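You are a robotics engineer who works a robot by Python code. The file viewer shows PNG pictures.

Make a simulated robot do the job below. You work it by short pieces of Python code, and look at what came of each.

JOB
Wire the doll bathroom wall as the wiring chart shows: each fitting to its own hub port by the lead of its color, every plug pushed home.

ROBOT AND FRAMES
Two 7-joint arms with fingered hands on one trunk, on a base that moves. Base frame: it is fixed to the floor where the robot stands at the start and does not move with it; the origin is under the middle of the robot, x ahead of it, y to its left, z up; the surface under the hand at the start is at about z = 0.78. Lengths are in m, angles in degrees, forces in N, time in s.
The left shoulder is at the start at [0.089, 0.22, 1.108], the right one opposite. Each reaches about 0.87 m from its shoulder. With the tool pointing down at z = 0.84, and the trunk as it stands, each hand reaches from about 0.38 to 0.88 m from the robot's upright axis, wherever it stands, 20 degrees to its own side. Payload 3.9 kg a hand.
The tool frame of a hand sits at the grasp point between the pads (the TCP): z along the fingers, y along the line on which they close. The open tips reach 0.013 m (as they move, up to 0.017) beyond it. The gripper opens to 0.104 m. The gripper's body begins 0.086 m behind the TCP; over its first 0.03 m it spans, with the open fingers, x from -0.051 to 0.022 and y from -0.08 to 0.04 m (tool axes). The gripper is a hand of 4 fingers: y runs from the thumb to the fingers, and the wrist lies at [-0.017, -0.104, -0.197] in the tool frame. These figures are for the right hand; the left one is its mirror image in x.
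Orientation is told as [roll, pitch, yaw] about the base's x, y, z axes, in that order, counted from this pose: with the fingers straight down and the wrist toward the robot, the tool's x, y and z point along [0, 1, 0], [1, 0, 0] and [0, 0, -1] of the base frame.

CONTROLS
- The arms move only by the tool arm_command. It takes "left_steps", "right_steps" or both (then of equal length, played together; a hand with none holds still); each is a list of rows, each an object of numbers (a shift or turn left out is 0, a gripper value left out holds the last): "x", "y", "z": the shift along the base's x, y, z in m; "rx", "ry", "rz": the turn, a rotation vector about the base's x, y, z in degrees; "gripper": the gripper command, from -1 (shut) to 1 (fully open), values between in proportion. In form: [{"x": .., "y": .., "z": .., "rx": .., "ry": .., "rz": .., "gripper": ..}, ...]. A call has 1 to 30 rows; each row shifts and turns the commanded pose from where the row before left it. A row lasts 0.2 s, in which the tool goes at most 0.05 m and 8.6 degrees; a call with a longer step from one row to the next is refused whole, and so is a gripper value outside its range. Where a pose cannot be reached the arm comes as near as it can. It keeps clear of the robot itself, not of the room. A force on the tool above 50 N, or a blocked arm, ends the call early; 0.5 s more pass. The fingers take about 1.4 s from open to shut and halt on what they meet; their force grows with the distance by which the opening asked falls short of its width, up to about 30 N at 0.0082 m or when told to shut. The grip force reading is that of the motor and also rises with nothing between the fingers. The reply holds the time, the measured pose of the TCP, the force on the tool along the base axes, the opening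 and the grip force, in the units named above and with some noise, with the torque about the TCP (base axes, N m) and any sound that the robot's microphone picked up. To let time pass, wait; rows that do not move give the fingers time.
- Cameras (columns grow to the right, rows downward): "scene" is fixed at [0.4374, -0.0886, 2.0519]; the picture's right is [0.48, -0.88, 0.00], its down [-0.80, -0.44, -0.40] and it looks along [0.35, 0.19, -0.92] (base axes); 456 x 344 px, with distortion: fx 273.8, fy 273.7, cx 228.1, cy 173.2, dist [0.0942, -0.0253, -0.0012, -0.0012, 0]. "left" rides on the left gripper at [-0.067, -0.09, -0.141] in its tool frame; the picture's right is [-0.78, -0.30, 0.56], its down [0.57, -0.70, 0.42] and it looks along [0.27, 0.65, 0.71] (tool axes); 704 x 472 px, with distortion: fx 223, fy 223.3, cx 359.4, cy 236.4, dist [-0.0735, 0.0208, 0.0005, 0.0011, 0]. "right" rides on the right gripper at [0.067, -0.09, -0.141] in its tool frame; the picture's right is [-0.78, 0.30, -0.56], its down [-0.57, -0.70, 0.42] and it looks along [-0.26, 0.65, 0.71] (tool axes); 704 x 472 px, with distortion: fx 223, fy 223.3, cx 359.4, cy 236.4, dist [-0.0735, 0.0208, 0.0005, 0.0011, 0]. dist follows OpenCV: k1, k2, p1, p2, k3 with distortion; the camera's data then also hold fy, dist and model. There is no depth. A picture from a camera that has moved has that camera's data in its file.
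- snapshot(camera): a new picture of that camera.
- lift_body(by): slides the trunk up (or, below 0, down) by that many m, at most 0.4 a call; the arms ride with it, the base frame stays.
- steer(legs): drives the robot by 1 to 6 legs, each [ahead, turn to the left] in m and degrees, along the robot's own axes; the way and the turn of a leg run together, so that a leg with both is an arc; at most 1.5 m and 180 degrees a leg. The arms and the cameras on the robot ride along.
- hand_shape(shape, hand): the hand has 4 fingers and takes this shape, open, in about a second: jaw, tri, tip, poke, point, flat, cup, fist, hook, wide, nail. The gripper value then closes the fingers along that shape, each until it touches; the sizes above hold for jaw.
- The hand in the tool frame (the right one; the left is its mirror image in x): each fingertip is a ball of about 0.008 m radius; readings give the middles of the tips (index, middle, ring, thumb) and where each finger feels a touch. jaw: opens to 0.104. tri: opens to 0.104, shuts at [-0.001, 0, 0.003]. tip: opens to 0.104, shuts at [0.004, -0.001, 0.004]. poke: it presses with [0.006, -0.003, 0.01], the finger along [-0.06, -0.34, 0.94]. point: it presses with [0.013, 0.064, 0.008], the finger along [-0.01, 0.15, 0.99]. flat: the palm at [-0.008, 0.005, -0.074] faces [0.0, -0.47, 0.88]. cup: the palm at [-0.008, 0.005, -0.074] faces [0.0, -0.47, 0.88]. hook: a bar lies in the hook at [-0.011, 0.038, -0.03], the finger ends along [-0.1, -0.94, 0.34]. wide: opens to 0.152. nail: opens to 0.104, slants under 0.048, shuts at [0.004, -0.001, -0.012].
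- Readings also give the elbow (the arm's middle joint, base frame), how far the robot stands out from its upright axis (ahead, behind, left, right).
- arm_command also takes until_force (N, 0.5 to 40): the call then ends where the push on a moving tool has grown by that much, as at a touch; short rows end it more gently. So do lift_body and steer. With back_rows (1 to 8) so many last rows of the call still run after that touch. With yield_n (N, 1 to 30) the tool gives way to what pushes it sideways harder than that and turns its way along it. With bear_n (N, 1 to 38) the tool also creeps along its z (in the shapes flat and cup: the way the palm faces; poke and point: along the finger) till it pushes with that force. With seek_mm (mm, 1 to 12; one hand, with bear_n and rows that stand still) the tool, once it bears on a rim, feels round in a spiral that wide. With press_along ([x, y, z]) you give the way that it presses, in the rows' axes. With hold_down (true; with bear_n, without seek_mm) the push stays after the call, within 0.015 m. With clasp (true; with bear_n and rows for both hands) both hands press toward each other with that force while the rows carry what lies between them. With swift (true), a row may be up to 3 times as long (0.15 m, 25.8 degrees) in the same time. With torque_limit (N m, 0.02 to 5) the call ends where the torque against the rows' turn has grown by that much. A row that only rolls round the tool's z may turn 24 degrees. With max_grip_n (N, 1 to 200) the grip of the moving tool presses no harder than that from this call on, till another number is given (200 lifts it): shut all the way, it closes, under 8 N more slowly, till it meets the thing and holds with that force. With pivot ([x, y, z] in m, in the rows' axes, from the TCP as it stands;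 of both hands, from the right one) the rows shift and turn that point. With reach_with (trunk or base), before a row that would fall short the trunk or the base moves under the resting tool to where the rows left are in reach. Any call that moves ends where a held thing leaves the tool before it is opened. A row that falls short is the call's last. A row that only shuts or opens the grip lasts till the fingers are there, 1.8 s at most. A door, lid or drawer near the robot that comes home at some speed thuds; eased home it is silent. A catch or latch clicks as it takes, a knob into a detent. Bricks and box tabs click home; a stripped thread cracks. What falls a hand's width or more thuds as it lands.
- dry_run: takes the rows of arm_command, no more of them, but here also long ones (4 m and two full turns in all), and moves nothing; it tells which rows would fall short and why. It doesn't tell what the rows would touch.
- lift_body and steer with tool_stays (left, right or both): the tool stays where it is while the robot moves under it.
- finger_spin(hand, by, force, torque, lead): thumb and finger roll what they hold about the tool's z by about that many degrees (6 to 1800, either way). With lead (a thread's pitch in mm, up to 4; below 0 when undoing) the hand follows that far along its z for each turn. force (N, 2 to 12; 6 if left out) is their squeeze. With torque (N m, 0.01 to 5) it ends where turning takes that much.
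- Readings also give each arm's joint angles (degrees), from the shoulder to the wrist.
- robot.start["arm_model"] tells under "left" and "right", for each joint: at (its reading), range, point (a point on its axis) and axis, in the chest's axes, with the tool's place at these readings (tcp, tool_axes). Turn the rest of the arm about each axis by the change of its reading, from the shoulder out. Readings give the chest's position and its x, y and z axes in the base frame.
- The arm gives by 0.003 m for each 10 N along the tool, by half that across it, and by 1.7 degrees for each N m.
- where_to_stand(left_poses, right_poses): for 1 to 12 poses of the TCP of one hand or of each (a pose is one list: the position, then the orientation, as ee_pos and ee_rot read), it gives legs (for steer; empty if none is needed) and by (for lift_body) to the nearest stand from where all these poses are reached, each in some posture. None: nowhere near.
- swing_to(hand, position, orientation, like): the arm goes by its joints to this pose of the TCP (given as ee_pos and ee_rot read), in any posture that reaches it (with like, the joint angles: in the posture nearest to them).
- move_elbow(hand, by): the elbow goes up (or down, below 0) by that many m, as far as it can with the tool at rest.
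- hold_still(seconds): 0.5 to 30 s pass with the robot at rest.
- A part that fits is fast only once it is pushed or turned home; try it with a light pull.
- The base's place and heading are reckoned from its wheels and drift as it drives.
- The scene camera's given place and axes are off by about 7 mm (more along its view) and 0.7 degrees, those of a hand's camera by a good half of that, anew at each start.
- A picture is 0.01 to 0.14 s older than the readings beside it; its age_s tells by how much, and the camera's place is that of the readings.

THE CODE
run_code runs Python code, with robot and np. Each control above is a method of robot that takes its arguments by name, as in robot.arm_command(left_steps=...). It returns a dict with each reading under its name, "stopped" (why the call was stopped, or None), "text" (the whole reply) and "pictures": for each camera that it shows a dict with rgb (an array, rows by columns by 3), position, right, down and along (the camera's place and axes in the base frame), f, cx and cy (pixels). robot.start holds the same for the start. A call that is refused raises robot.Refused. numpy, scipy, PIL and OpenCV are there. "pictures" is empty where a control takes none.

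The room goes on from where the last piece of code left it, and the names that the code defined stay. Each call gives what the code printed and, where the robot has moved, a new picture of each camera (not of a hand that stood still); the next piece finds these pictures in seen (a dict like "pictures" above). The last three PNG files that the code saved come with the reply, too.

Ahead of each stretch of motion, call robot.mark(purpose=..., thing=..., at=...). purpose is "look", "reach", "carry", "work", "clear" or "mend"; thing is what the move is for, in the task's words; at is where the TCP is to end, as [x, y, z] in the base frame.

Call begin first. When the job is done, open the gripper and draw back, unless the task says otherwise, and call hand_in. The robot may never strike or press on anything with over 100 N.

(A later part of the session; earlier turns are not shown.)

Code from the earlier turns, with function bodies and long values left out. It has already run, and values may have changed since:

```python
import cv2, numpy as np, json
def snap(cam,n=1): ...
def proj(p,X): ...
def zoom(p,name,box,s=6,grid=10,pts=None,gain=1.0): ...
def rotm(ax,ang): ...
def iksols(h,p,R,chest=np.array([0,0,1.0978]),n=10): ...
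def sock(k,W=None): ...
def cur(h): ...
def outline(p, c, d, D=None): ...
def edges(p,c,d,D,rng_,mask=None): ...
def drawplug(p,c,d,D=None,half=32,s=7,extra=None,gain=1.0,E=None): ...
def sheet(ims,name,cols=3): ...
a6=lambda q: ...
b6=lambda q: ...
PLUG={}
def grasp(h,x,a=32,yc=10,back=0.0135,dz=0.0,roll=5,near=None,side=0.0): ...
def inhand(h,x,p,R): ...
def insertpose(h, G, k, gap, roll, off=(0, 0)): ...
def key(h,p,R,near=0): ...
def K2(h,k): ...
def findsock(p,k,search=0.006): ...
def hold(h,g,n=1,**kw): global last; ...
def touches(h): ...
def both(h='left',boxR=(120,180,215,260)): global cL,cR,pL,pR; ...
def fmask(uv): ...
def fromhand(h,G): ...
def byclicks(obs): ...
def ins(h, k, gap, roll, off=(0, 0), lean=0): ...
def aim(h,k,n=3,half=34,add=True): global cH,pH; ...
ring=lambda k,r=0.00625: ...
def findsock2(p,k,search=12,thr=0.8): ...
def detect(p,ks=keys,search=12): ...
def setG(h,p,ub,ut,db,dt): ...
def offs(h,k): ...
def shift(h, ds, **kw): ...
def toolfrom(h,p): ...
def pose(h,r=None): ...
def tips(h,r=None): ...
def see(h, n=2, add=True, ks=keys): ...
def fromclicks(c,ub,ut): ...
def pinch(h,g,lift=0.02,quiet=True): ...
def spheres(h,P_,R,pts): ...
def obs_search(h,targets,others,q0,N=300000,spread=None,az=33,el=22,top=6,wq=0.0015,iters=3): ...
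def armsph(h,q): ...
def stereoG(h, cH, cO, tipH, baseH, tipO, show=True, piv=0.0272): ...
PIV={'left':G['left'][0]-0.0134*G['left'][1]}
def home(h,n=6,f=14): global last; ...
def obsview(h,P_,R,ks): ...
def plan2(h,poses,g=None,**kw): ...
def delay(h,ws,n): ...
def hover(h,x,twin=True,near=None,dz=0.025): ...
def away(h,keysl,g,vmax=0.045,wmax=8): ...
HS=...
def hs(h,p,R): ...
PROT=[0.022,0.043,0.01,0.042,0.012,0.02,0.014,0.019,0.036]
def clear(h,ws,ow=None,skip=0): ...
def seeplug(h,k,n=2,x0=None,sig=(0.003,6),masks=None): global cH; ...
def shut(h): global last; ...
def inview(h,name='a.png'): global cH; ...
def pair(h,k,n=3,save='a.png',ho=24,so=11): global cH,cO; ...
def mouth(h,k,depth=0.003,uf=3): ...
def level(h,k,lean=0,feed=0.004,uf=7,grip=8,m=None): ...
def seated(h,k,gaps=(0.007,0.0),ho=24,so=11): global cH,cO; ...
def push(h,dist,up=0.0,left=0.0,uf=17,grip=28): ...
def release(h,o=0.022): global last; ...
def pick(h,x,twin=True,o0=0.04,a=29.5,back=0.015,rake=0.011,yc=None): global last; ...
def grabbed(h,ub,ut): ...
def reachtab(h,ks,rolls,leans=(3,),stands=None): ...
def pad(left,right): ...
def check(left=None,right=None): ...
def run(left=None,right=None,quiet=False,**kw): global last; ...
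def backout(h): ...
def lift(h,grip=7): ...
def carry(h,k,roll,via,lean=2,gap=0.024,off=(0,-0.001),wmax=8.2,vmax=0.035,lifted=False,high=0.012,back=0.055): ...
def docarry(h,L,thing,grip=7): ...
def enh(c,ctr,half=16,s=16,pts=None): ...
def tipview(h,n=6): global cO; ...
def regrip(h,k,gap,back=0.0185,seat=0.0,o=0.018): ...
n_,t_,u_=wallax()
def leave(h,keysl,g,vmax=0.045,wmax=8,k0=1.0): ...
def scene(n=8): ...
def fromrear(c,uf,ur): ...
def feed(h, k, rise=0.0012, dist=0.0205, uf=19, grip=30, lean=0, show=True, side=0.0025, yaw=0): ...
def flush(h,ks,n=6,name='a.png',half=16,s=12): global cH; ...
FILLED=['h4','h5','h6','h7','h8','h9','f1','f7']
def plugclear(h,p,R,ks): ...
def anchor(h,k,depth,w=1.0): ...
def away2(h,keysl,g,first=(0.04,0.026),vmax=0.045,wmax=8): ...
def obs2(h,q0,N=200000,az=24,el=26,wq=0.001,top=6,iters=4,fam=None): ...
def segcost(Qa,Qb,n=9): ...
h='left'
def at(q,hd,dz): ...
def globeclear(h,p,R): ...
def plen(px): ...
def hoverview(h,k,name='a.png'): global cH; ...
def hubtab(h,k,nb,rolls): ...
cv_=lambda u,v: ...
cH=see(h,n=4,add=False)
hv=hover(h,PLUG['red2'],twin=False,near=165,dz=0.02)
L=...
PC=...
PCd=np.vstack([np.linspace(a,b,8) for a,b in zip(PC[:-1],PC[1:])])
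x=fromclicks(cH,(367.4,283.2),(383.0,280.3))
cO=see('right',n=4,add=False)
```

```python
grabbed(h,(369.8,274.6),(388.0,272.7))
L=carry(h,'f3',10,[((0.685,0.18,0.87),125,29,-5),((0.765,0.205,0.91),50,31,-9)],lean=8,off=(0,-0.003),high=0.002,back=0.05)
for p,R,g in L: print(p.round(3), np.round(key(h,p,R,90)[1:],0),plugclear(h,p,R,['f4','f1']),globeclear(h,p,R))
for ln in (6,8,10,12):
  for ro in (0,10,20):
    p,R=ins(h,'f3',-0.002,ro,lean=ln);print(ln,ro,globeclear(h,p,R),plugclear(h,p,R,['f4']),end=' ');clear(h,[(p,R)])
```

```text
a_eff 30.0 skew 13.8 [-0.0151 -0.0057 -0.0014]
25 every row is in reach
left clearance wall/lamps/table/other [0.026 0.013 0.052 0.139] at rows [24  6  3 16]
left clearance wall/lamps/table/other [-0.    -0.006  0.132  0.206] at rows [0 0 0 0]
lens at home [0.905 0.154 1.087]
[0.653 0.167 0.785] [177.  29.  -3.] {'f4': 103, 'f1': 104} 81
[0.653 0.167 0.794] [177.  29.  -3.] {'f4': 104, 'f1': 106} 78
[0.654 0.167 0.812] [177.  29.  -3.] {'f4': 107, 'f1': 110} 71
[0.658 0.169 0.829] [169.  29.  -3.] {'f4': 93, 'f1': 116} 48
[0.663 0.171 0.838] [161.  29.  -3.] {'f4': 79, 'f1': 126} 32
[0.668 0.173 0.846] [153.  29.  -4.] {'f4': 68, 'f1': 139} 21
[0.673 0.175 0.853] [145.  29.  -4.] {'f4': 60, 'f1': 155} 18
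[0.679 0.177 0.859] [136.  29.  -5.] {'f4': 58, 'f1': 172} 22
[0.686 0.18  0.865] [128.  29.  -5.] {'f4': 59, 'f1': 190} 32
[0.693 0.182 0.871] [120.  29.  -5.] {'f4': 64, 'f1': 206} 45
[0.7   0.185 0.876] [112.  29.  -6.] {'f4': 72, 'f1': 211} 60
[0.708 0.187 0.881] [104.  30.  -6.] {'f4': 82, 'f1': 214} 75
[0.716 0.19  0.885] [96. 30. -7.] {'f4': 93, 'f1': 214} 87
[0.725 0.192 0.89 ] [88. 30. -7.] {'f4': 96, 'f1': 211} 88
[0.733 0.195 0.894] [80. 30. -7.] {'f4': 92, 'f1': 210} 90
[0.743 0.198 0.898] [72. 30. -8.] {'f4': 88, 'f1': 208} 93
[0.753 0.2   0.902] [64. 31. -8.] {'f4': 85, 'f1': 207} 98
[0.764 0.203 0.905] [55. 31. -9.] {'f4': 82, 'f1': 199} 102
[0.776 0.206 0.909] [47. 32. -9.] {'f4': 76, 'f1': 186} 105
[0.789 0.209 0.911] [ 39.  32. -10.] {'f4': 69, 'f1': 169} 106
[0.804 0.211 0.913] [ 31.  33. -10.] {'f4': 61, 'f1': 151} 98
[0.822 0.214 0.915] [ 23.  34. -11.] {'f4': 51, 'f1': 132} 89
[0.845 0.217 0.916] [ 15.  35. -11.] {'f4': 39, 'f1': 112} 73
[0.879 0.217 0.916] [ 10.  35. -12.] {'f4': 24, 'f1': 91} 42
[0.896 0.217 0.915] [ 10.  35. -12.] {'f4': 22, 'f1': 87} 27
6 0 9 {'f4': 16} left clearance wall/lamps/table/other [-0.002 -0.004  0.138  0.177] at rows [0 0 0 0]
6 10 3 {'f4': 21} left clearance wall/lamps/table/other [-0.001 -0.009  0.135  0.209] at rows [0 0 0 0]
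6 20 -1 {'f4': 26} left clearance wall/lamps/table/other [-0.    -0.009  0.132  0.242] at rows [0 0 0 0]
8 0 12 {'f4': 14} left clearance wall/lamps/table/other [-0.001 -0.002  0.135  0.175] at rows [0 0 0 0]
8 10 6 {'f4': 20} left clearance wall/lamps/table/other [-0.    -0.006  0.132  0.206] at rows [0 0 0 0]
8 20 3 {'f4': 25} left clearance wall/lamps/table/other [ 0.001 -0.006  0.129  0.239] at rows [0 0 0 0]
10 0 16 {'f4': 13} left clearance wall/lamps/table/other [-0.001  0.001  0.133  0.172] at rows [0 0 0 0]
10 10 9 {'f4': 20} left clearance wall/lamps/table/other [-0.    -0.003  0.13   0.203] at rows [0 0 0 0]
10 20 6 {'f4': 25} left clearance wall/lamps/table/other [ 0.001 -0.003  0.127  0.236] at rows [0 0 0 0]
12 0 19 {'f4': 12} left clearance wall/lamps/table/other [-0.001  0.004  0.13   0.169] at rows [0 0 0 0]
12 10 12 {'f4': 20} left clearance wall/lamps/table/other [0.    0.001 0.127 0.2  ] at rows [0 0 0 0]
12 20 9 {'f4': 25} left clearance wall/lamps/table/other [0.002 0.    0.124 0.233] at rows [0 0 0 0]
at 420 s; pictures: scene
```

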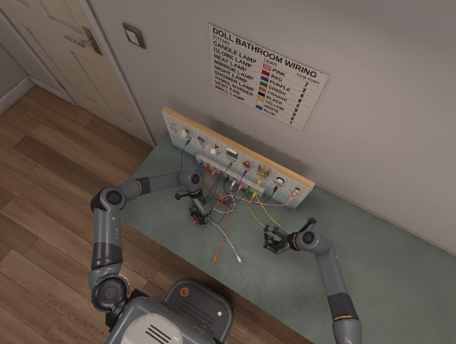

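```python
L=carry(h,'f3',3,[((0.665,0.175,0.865),130,29,-3),((0.76,0.205,0.91),50,32,-4)],lean=9,off=(0,-0.003),high=0.002,back=0.05)
print(min(globeclear(h,p,R) for p,R,g in L),[plugclear(h,p,R,['f4'])['f4'] for p,R,g in L])
print([ (np.round(q).tolist(),round(m,1)) for q,m,_ in iksols(h,*ins(h,'f3',-0.008,3,lean=11),chest=np.array([0.195,0,1.098]),n=16)])
```

```text
25 every row is in reach
left clearance wall/lamps/table/other [0.025 0.022 0.052 0.126] at rows [24 24  3 17]
left clearance wall/lamps/table/other [-0.001 -0.003  0.133  0.182] at rows [0 0 0 0]
lens at home [0.903 0.135 1.078]
26 [103, 104, 107, 95, 82, 71, 64, 60, 59, 63, 70, 79, 89, 100, 96, 91, 87, 83, 79, 71, 61, 51, 37, 21, 18]
[([101.0, 42.0, -106.0, 65.0, -111.0, 81.0, -17.0], np.float64(34.2)), ([49.0, 3.0, -13.0, 68.0, -31.0, -99.0, 129.0], np.float64(15.5)), ([48.0, -12.0, 18.0, 84.0, 124.0, 92.0, -80.0], np.float64(11.3)), ([58.0, 30.0, -49.0, 77.0, 13.0, -106.0, 154.0], np.float64(8.8))]
at 420 s; pictures: scene
```

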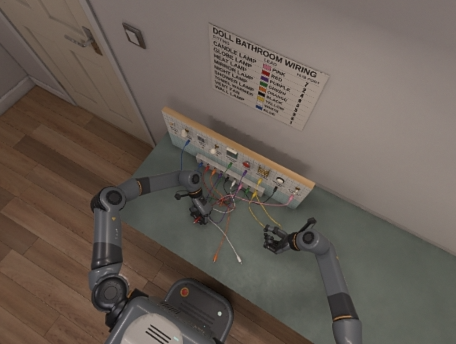

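```python
p,R=ins(h,'f3',-0.002,3,lean=11);C=hs(h,p,R);v=C-sock('f4');L_=np.c_[v@n_,v@t_,C[:,2]]
for j in (2,3,4,5):
    lo=np.array([-PROT[j],(4-j)*0.076-0.018,1.0]);hi=np.array([0,(4-j)*0.076+0.018,1.05]);d=np.linalg.norm(np.maximum(np.maximum(lo-L_,L_-hi),0),axis=1)-HS[:,3];print(j,d.min().round(3),d.argmin())
r=docarry(h,L,'red lead plug to the globe lamp socket')
pair(h,'f3'); tipview(h)
```

```text
2 0.046 3
3 0.001 7
4 0.027 12
5 0.042 12
t 425.5 stopped None
["left joints allow a turn about the tool's z of: [90.0, -360.0]"]
left {'ee_pos': [0.8963, 0.2184, 0.9152], 'ee_rot': [-37.7, 5.2, 101.3], 'ft_force': [-0.1, 0.5, 0.0], 'wrist_torque': [-0.01, -0.01, 0.0], 'opening': 0.0032, 'grip_force': 3.6, 'fingertips': [[-0.0077, 0.0077, -0.0112], [0.0114, -0.0018, -0.0569], [0.0294, -0.0037, -0.0635], [0.0001, -0.0143, -0.0128]], 'touch': [[-0.0044, 0.0032, -0.007], None, None, [-0.0026, -0.0083, -0.0062]], 'joint angles': [109.4, 43.3, -118.4, 72.4, -100.8, 77.5, -13.6], 'elbow': [0.5451, 0.2913, 1.2225]}
chest [0.1941, -0.0006, 1.097] [0.1965, -0.0004, 0.0]
left sockets {'f3': np.float64(0.0)} shift mm [ 0.  -0.6  0.1]
right sockets {'f3': np.float64(0.1)} shift mm [-0.  -0.4  0.2]
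tip minus socket (in, left, up) mm [-9.4  1.1 -4.2] heading-wall 0.1 pitch 8.8
predicted own base/tip [[369.8, 274.6], [388.0, 272.7]] other tip [[111.  379.5]]
right sockets {'f3': np.float64(0.1)} shift mm [-0.  -0.4  0.2]
at 426 s; pictures: scene, left, a.png, b.png
```

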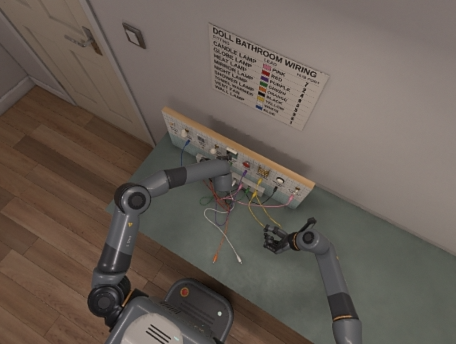

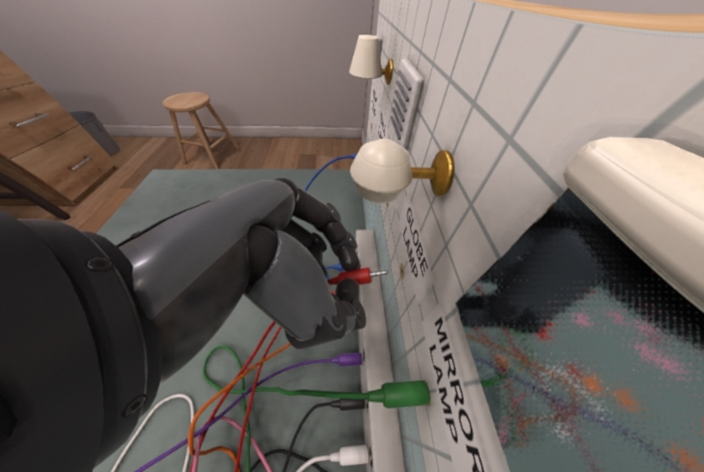

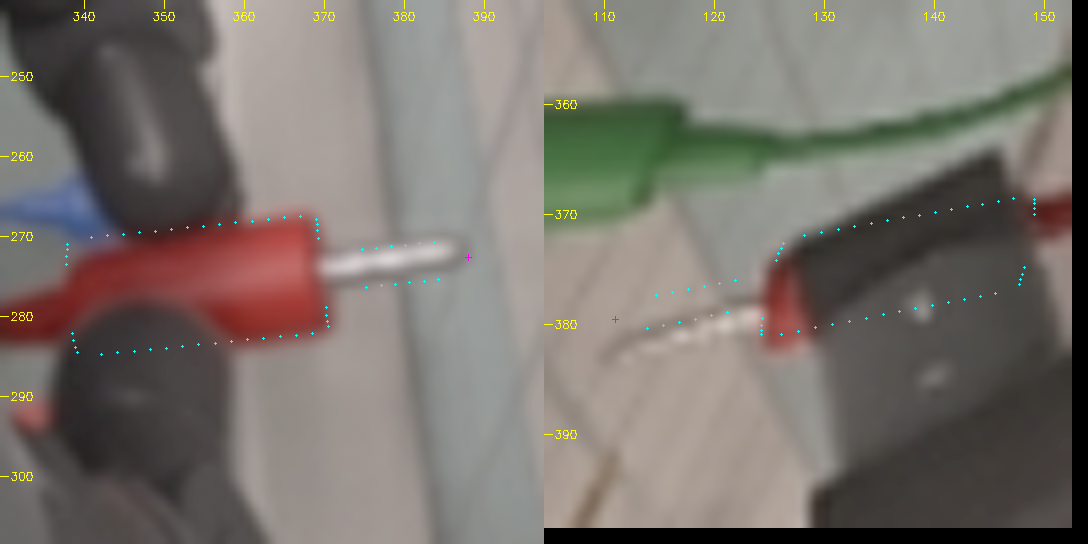

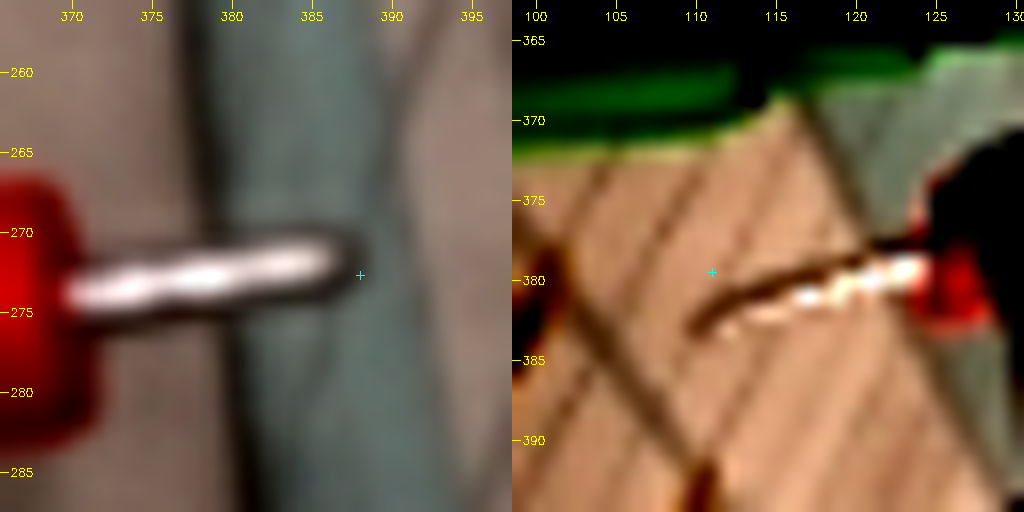

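```python
stereoG(h,cH,cO,(388.2,271.5),(370.0,273.9),(109.5,382.9),show=True)
offs(h,'f3')
```

```text
resid [array([0.2, 0. ]), array([ 0.1, -0. ])] pinch to tip 0.0294 a_eff 24.2 skew 15.3
tip minus socket (in, left, up) mm [-10.2  -0.2   0.1] heading-wall -1.2 pitch 14.4
at 426 s; pictures: a.png
```

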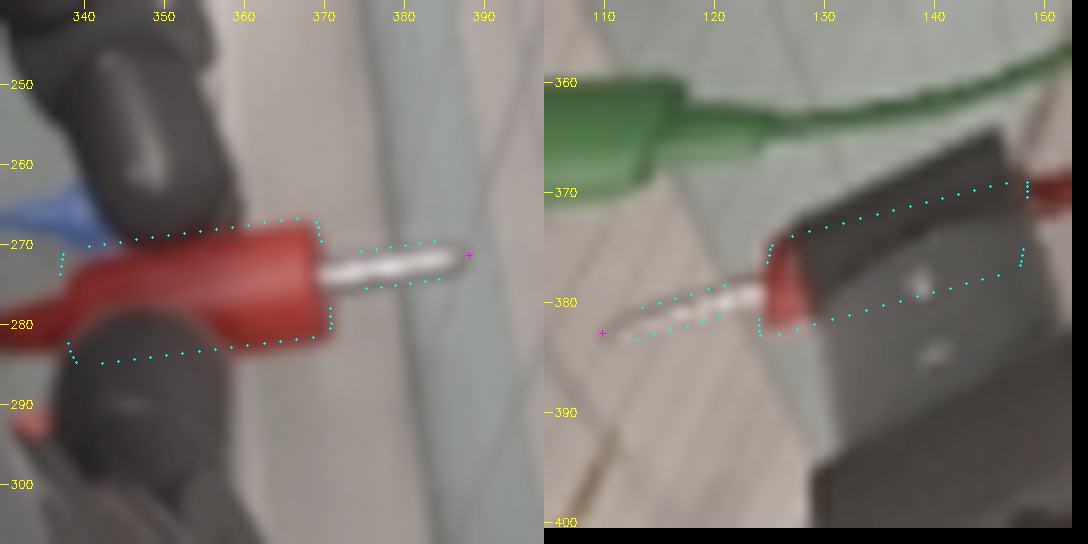

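```python
robot.mark(purpose='work',thing='red lead plug into the globe lamp socket',at=[float(v) for v in pose(h)[0]+0.03*n_])
r=mouth(h,'f3'); pair(h,'f3')
sheet([enh(c,proj(c,sock('f3')-0.002*n_)[0],pts=proj(c,sock('f3'))) for c in (cH,cO)],'b.png')
p,R=pose(h)
for ln in (0,2,4):
    hu=-R[:,2]-n_*(-R[:,2]@n_);hu/=np.linalg.norm(hu);Q=rotm(np.cross(hu,n_),-np.radians(ln));pp=sock('f3')-0.010*n_+0.0012*hu-0.0025*t_-Q@R@PIV[h]
    print(ln,globeclear(h,pp,Q@R),plugclear(h,pp,Q@R,['f4']))
```

```text
tip minus socket (in, left, up) mm [-10.2  -0.2   0.1] heading-wall -1.2 pitch 14.4
t 427.7 stopped None
["left joints allow a turn about the tool's z of: [90.0, -360.0]"]
left {'ee_pos': [0.9079, 0.2167, 0.9142], 'ee_rot': [-37.8, 5.3, 101.3], 'ft_force': [-2.4, 0.0, 0.0], 'wrist_torque': [0.01, -0.04, 0.01], 'opening': 0.0042, 'grip_force': 3.8, 'fingertips': [[-0.0077, 0.0077, -0.0112], [0.0113, -0.0023, -0.053], [0.0298, -0.0057, -0.0605], [0.0001, -0.0143, -0.0128]], 'touch': [[-0.0053, 0.0024, -0.0071], None, None, [-0.0031, -0.0082, -0.0069]], 'joint angles': [108.2, 41.6, -117.9, 68.4, -100.6, 77.1, -15.5], 'elbow': [0.5502, 0.285, 1.2178]}
chest [0.1936, -0.0004, 1.097] [0.1965, -0.0004, 0.0]
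left sockets {'f3': np.float64(0.0)} shift mm [-0.1  0.1  0. ]
right sockets {'f2': np.float64(0.1)} shift mm [-0.1 -0.4  0.1]
tip minus socket (in, left, up) mm [ 1.7 -1.3  1.4] heading-wall -1.1 pitch 14.5
predicted own base/tip [[369.7, 273.9], [388.2, 271.5]] other tip [[ 95.8 384.7]]
0 8 {'f4': 16}
2 11 {'f4': 16}
4 13 {'f4': 16}
at 428 s; pictures: scene, left, a.png, b.png
```

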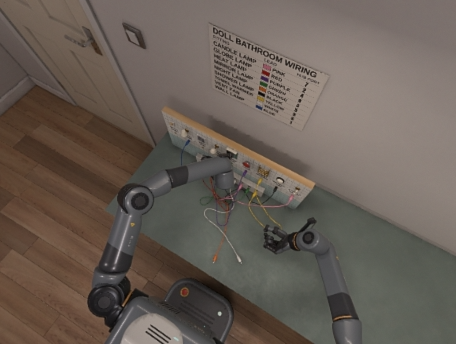

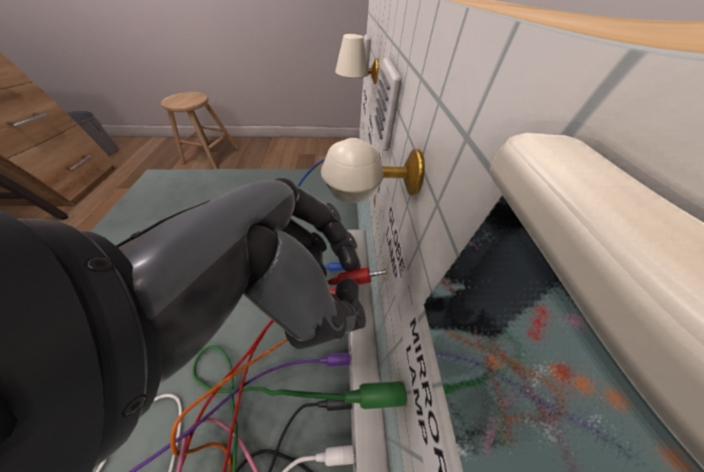

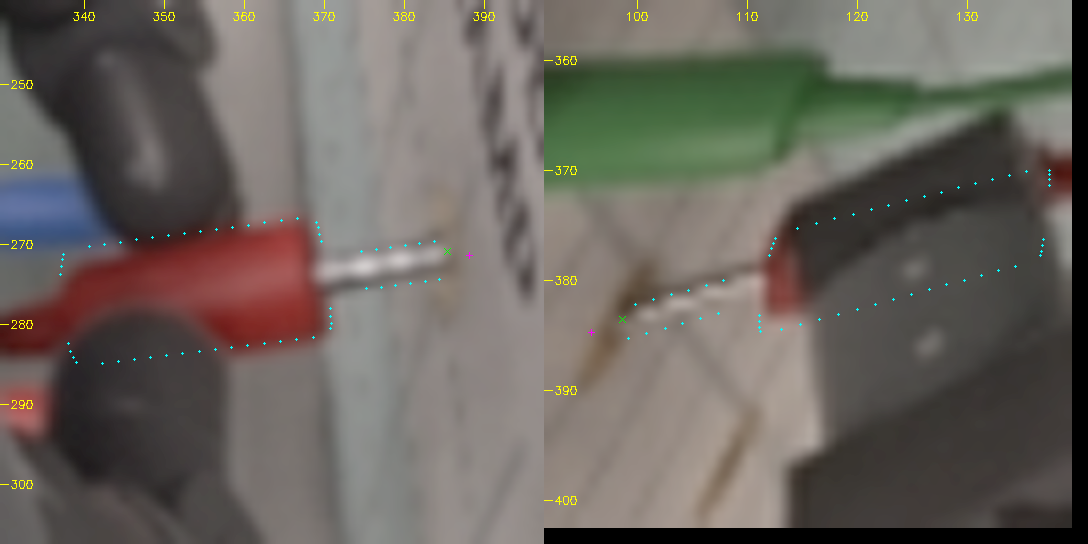

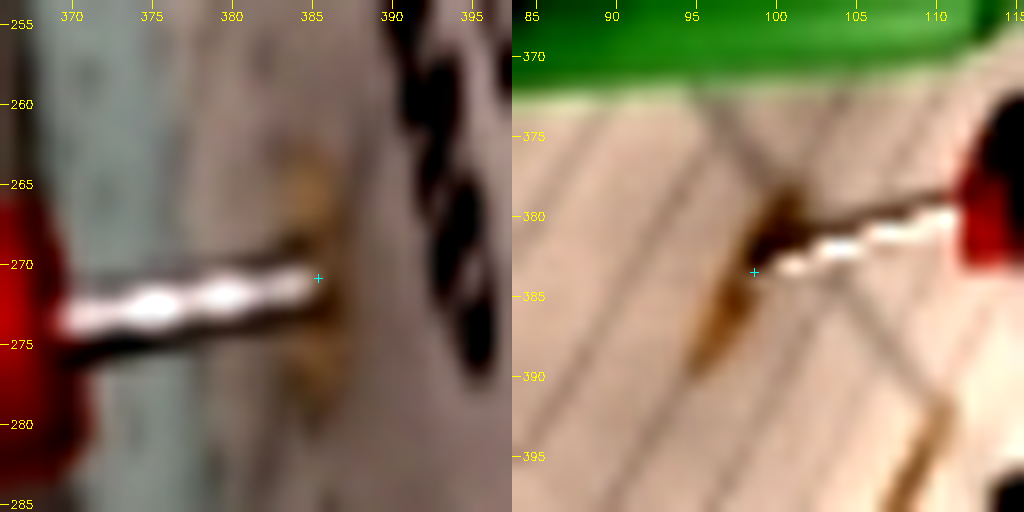

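```python
r=feed(h,'f3',lean=1,dist=0.0215,uf=21,show=False)
flush(h,('f3','f4'),n=6)
```

```text
angle 14.5 off [0.  0.1 6.9]
left clearance wall/lamps/table/other [-0.001 -0.003  0.136  0.18 ] at rows [0 0 0 0]
None [-3.9, -0.8, -2.0] 8.0
t 431.2 stopped None
["left joints allow a turn about the tool's z of: [90.0, -360.0]", 'heard: snap']
left {'ee_pos': [0.9257, 0.2153, 0.9217], 'ee_rot': [-38.8, 5.4, 101.4], 'ft_force': [-11.2, 3.1, 0.2], 'wrist_torque': [-0.03, -0.08, 0.04], 'opening': 0.0007, 'grip_force': 29.4, 'fingertips': [[-0.0082, 0.0088, -0.0099], [0.0115, -0.0025, -0.0577], [0.0295, -0.0036, -0.064], [0.0049, -0.011, -0.0142]], 'touch': [[-0.0052, 0.0044, -0.0041], None, None, [0.0005, -0.006, -0.0088]], 'joint angles': [107.2, 39.3, -117.1, 63.1, -100.5, 76.8, -17.8], 'elbow': [0.5561, 0.2758, 1.2153]}
chest [0.1928, 0.0004, 1.0961] [0.1965, -0.0004, 0.0]
tips [[0.9239, 0.2251, 0.9337], [0.9153, 0.2028, 0.9307]]
touch 0 [0.9262 0.2205 0.9277]
touch 3 [0.921  0.2089 0.9288]
at 431 s; pictures: scene, left, a.png
```

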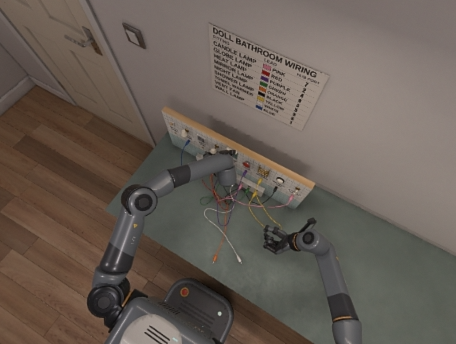

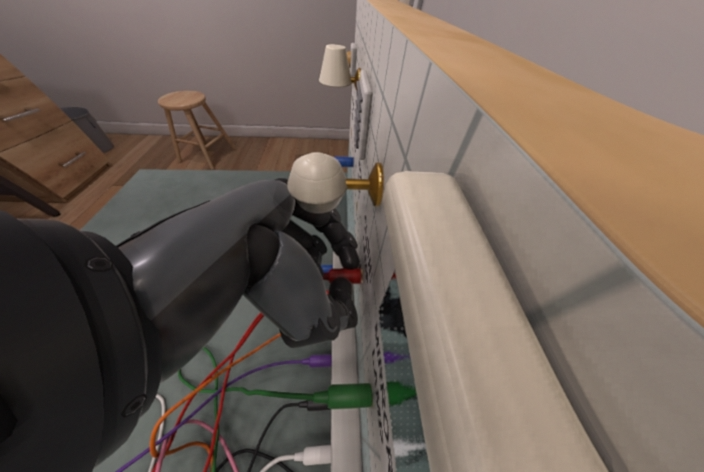

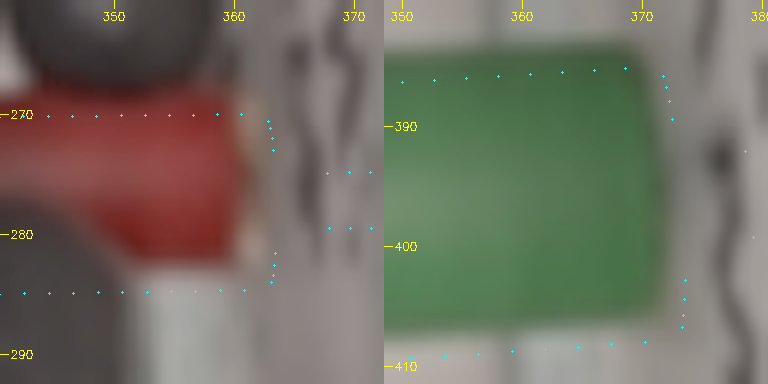

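```python
print(sock('f3'),(tips(h)[[0,3]]-sock('f3'))@n_)
r=shift(h,[(0.0015,-0.0003,0.0),(0.003,-0.0005,0.0),(0.004,-0.0005,0.0)],until_force=7,max_grip_n=30);touches(h)
flush(h,('f3','f4'),n=6)
```

```text
[0.9318524  0.21441215 0.93069782] [-0.0086851 -0.0165383]
t 432.5 stopped stopped in row 3 (left hand): the force on the tool changed by as much as was asked; the commanded pose now lies on the row's line, as far along as the tool got
["left joints allow a turn about the tool's z of: [90.0, -360.0]", "stopped in row 3 (left hand): the force on the tool changed by as much as was asked; the commanded pose now lies on the row's line, as far along as the tool got"]
left {'ee_pos': [0.9257, 0.2152, 0.9217], 'ee_rot': [-38.8, 5.4, 101.5], 'ft_force': [-7.7, 2.7, -0.1], 'wrist_torque': [-0.07, -0.02, 0.08], 'opening': 0.0006, 'grip_force': 30.7, 'fingertips': [[-0.0082, 0.0088, -0.0099], [0.0115, -0.0025, -0.0577], [0.0295, -0.0036, -0.064], [0.0049, -0.011, -0.0142]], 'touch': [[-0.0048, 0.0045, -0.0049], None, None, [0.0013, -0.0065, -0.008]], 'joint angles': [107.3, 39.4, -117.1, 63.3, -100.6, 77.0, -17.5], 'elbow': [0.5561, 0.2758, 1.2153]}
chest [0.1933, 0.0004, 1.0961] [0.1967, -0.0004, 0.0]
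tips [[0.9239, 0.225, 0.9337], [0.9153, 0.2027, 0.9307]]
touch 0 [0.9253 0.2204 0.9281]
touch 3 [0.921  0.2082 0.9277]
at 433 s; pictures: scene, a.png
```

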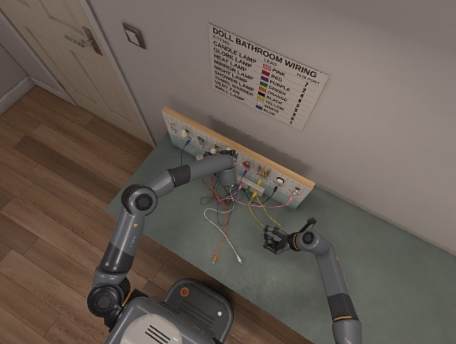

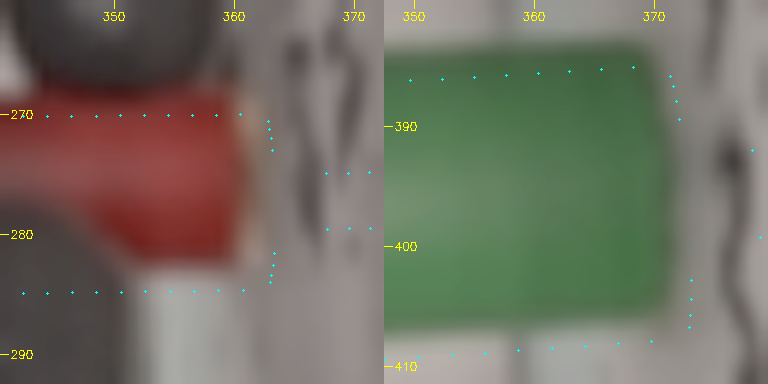

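```python
robot.mark(purpose='clear',thing='red lead plug in the globe lamp socket',at=[float(v) for v in pose(h)[0]-0.005*n_])
release(h); FILLED.append('f3')
flush(h,('f3','f4','f1'),n=8)
```

```text
None 0.0232 [-1.5, -0.3, 1.7] [None, [0.013, 0.0058, -0.0224], None, None] []
at 434 s; pictures: scene, left, a.png
```

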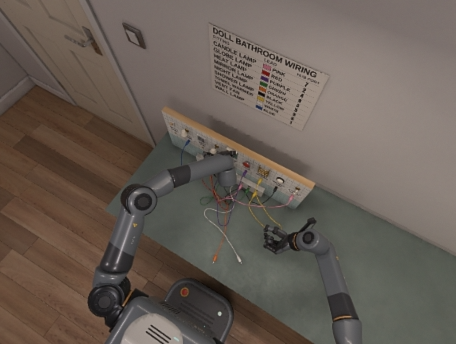

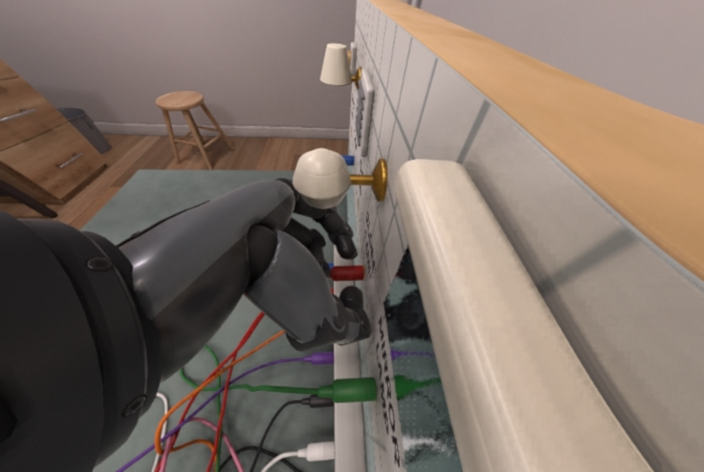

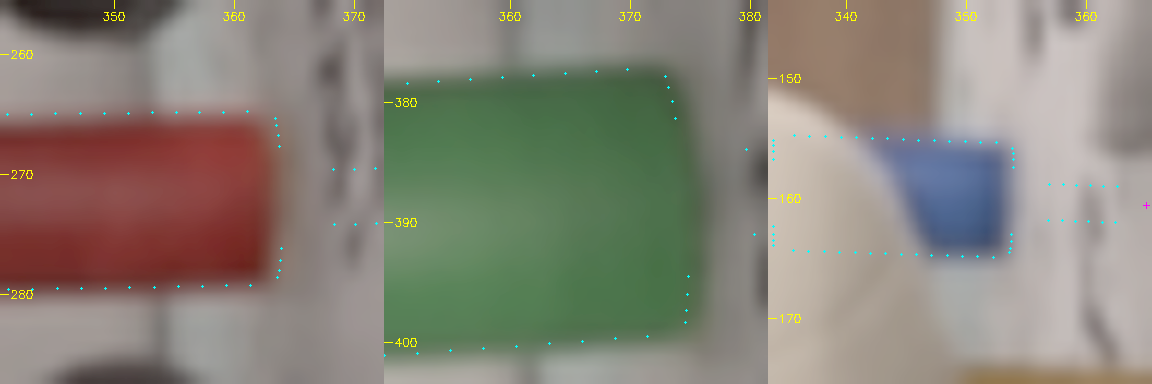

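```python
c=scene(12)
zoom(c,'a.png',(185,175,275,275),s=11,gain=1.3,pts=proj(c,[PLUG['wh1'][:3],PLUG['or2'][:3]]))
cO=see('right',n=4,add=False)
zoom(cO,'b.png',(130,200,410,380),s=5,gain=1.3)
zoom(snap('left',4),'c.png',(100,300,400,472),s=4,gain=1.3)
```

```text
at 434 s; pictures: a.png, b.png, c.png
```

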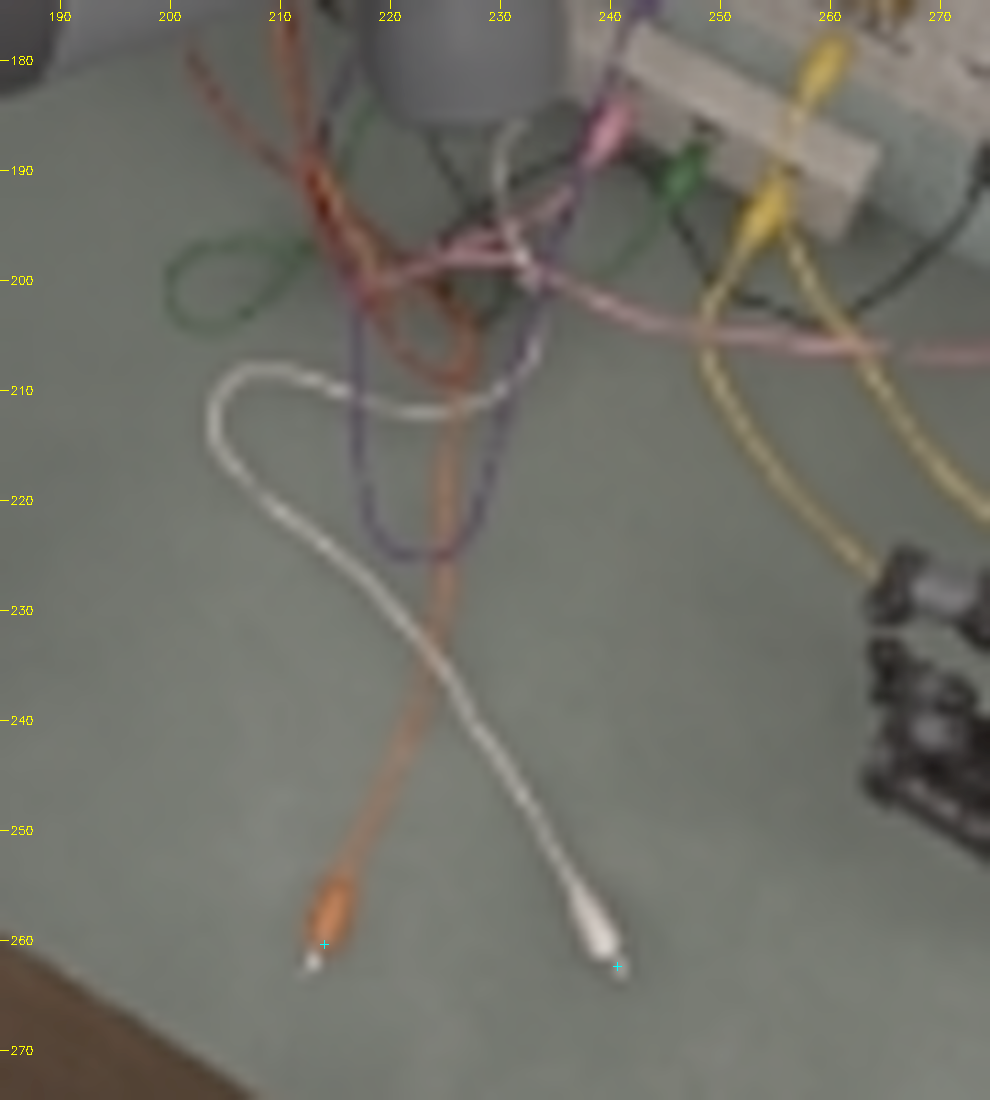

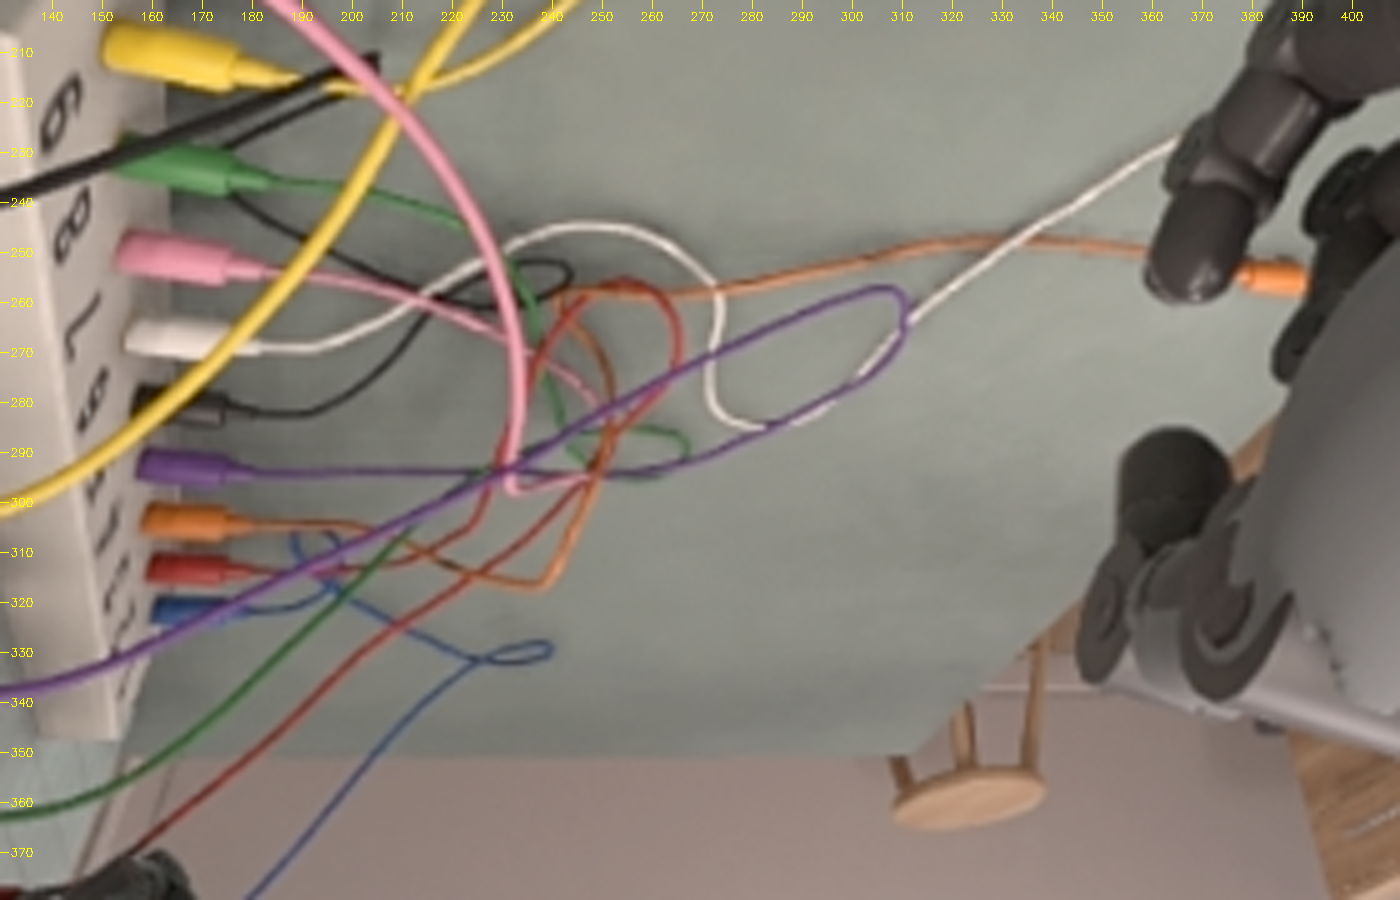

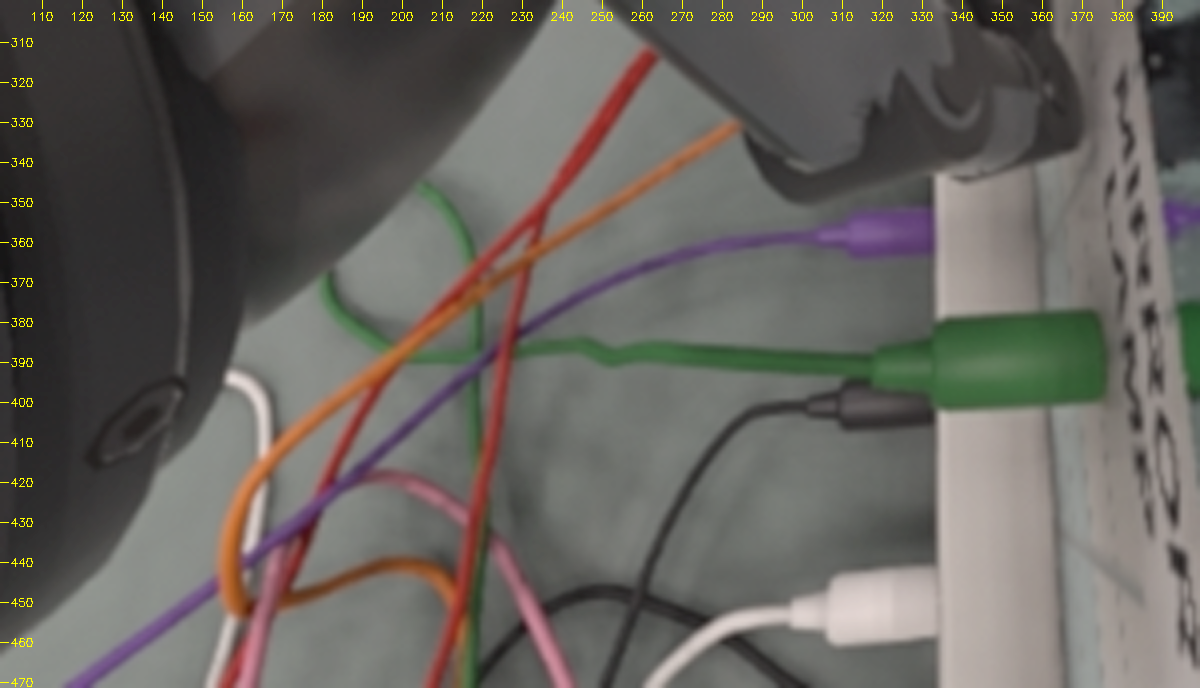

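```python
print('orange',fromrear(c,(213.6,260.7),(215.4,254.6)).round(3),'white',fromrear(c,(240.1,261.6),(237.2,256.0)).round(3))
PLUG['or2']=np.array([0.535,0.011,0.786,-167.7,0])
hv=hover(h,PLUG['or2'],twin=False,near=200,dz=0.02);print(hv)
L=away2(h,[((0.77,0.19,0.945),55,31,-4),((0.63,0.09,0.90),140,29.5,-3),((0.555,0.02,0.83),196,29.5,-3),hv],0.024,first=(0.05,0.018))
print(len(L),check(left=L));clear(h,L)
for p,R,g in L: print(p.round(3), np.round(key(h,p,R,90)[1:],0),plugclear(h,p,R,['f4','f5']),globeclear(h,p,R))
print([ (np.round(q).tolist(),round(m,1)) for q,m,_ in iksols(h,*L[-1][:2],chest=np.array([0.195,0,1.098]),n=16)])
```

```text
orange [ 5.33000e-01  1.10000e-02  7.86000e-01 -1.67789e+02  0.00000e+00] white [ 5.85000e-01 -9.30000e-02  7.86000e-01 -1.23732e+02  0.00000e+00]
(array([0.54883639, 0.01177446, 0.79715566]), np.float64(203.3), 29.5, -3)
26 every row is in reach
left clearance wall/lamps/table/other [0.018 0.014 0.02  0.129] at rows [ 0  0 25  8]
[0.904 0.213 0.929] [11. 39. -5.] {'f4': 18, 'f5': 84} 23
[0.866 0.21  0.938] [17. 38. -5.] {'f4': 26, 'f5': 88} 54
[0.842 0.206 0.941] [25. 36. -5.] {'f4': 35, 'f5': 91} 70
[0.823 0.202 0.942] [33. 35. -5.] {'f4': 45, 'f5': 94} 79
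[0.805 0.197 0.942] [41. 34. -4.] {'f4': 55, 'f5': 97} 88
[0.788 0.191 0.942] [49. 33. -4.] {'f4': 64, 'f5': 99} 98
[0.772 0.184 0.94 ] [57. 32. -4.] {'f4': 73, 'f5': 102} 107
[0.757 0.176 0.937] [65. 31. -4.] {'f4': 82, 'f5': 105} 116
[0.743 0.168 0.934] [73. 31. -4.] {'f4': 92, 'f5': 108} 121
[0.729 0.159 0.931] [81. 31. -4.] {'f4': 101, 'f5': 113} 121
[0.715 0.15  0.927] [88. 30. -4.] {'f4': 108, 'f5': 117} 123
[0.702 0.141 0.923] [96. 30. -4.] {'f4': 117, 'f5': 115} 126
[0.689 0.132 0.919] [104.  30.  -3.] {'f4': 126, 'f5': 110} 131
[0.676 0.123 0.914] [112.  30.  -3.] {'f4': 128, 'f5': 106} 127
[0.663 0.113 0.909] [120.  30.  -3.] {'f4': 122, 'f5': 103} 120
[0.651 0.104 0.903] [128.  30.  -3.] {'f4': 116, 'f5': 102} 114
[0.639 0.094 0.897] [136.  30.  -3.] {'f4': 113, 'f5': 104} 110
[0.627 0.085 0.89 ] [144.  30.  -3.] {'f4': 112, 'f5': 107} 108
[0.615 0.075 0.883] [152.  30.  -3.] {'f4': 114, 'f5': 114} 111
[0.604 0.065 0.875] [160.  30.  -3.] {'f4': 120, 'f5': 124} 118
[0.593 0.055 0.865] [168.  30.  -3.] {'f4': 129, 'f5': 136} 130
[0.582 0.046 0.855] [176.  30.  -3.] {'f4': 142, 'f5': 151} 145
[0.572 0.036 0.844] [184.  29.  -3.] {'f4': 159, 'f5': 169} 165
[0.562 0.026 0.832] [191.  29.  -3.] {'f4': 179, 'f5': 189} 189
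[0.552 0.016 0.814] [199.  29.  -3.] {'f4': 200, 'f5': 209} 215
[0.549 0.012 0.797] [203.  30.  -3.] {'f4': 210, 'f5': 218} 230
[([96.0, 62.0, -128.0, 118.0, -15.0, 20.0, 121.0], np.float64(19.5)), ([19.0, 43.0, -37.0, 130.0, 77.0, -75.0, 6.0], np.float64(14.0)), ([16.0, 34.0, -27.0, 108.0, -103.0, 83.0, 164.0], np.float64(7.6))]
at 434 s; pictures: scene
```

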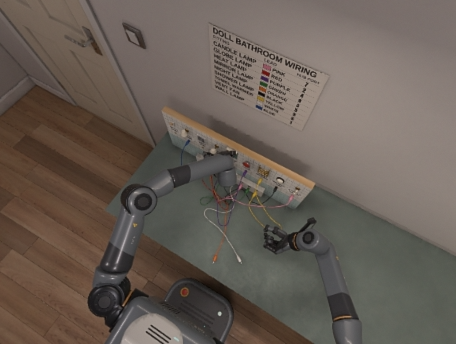

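```python
robot.mark(purpose='reach',thing='free plug of the orange lead',at=[float(v) for v in L[-1][0]])
r=run(left=L); hoverview(h,'or2')
cO=see('right',n=6,add=False)
zoom(cO,'b.png',(40,220,400,430),s=4,gain=1.3)
sheet([drawplug(cO,sock(k),n_,half=22,s=10,gain=1.5) for k in ('f5','f4','f3','f1')],'c.png',cols=4)
```

```text
t 439.4 stopped None
["left joints allow a turn about the tool's z of: [340.0, -30.0]"]
left {'ee_pos': [0.548, 0.0109, 0.7956], 'ee_rot': [-29.9, 3.2, -67.1], 'ft_force': [0.5, 0.1, -0.1], 'wrist_torque': [0.01, 0.0, 0.0], 'opening': 0.024, 'grip_force': 0.0, 'fingertips': [[-0.0089, 0.0197, -0.0116], [0.0103, -0.0035, -0.0462], [0.0291, -0.0068, -0.0542], [-0.0006, -0.0209, -0.0132]], 'joint angles': [86.6, 64.7, -116.1, 115.1, -33.0, 25.5, 136.7], 'elbow': [0.4983, 0.4107, 1.1456]}
chest [0.1954, -0.0006, 1.0967] [0.1965, -0.0004, 0.0]
at 439 s; pictures: scene, left, a.png, b.png, c.png
```

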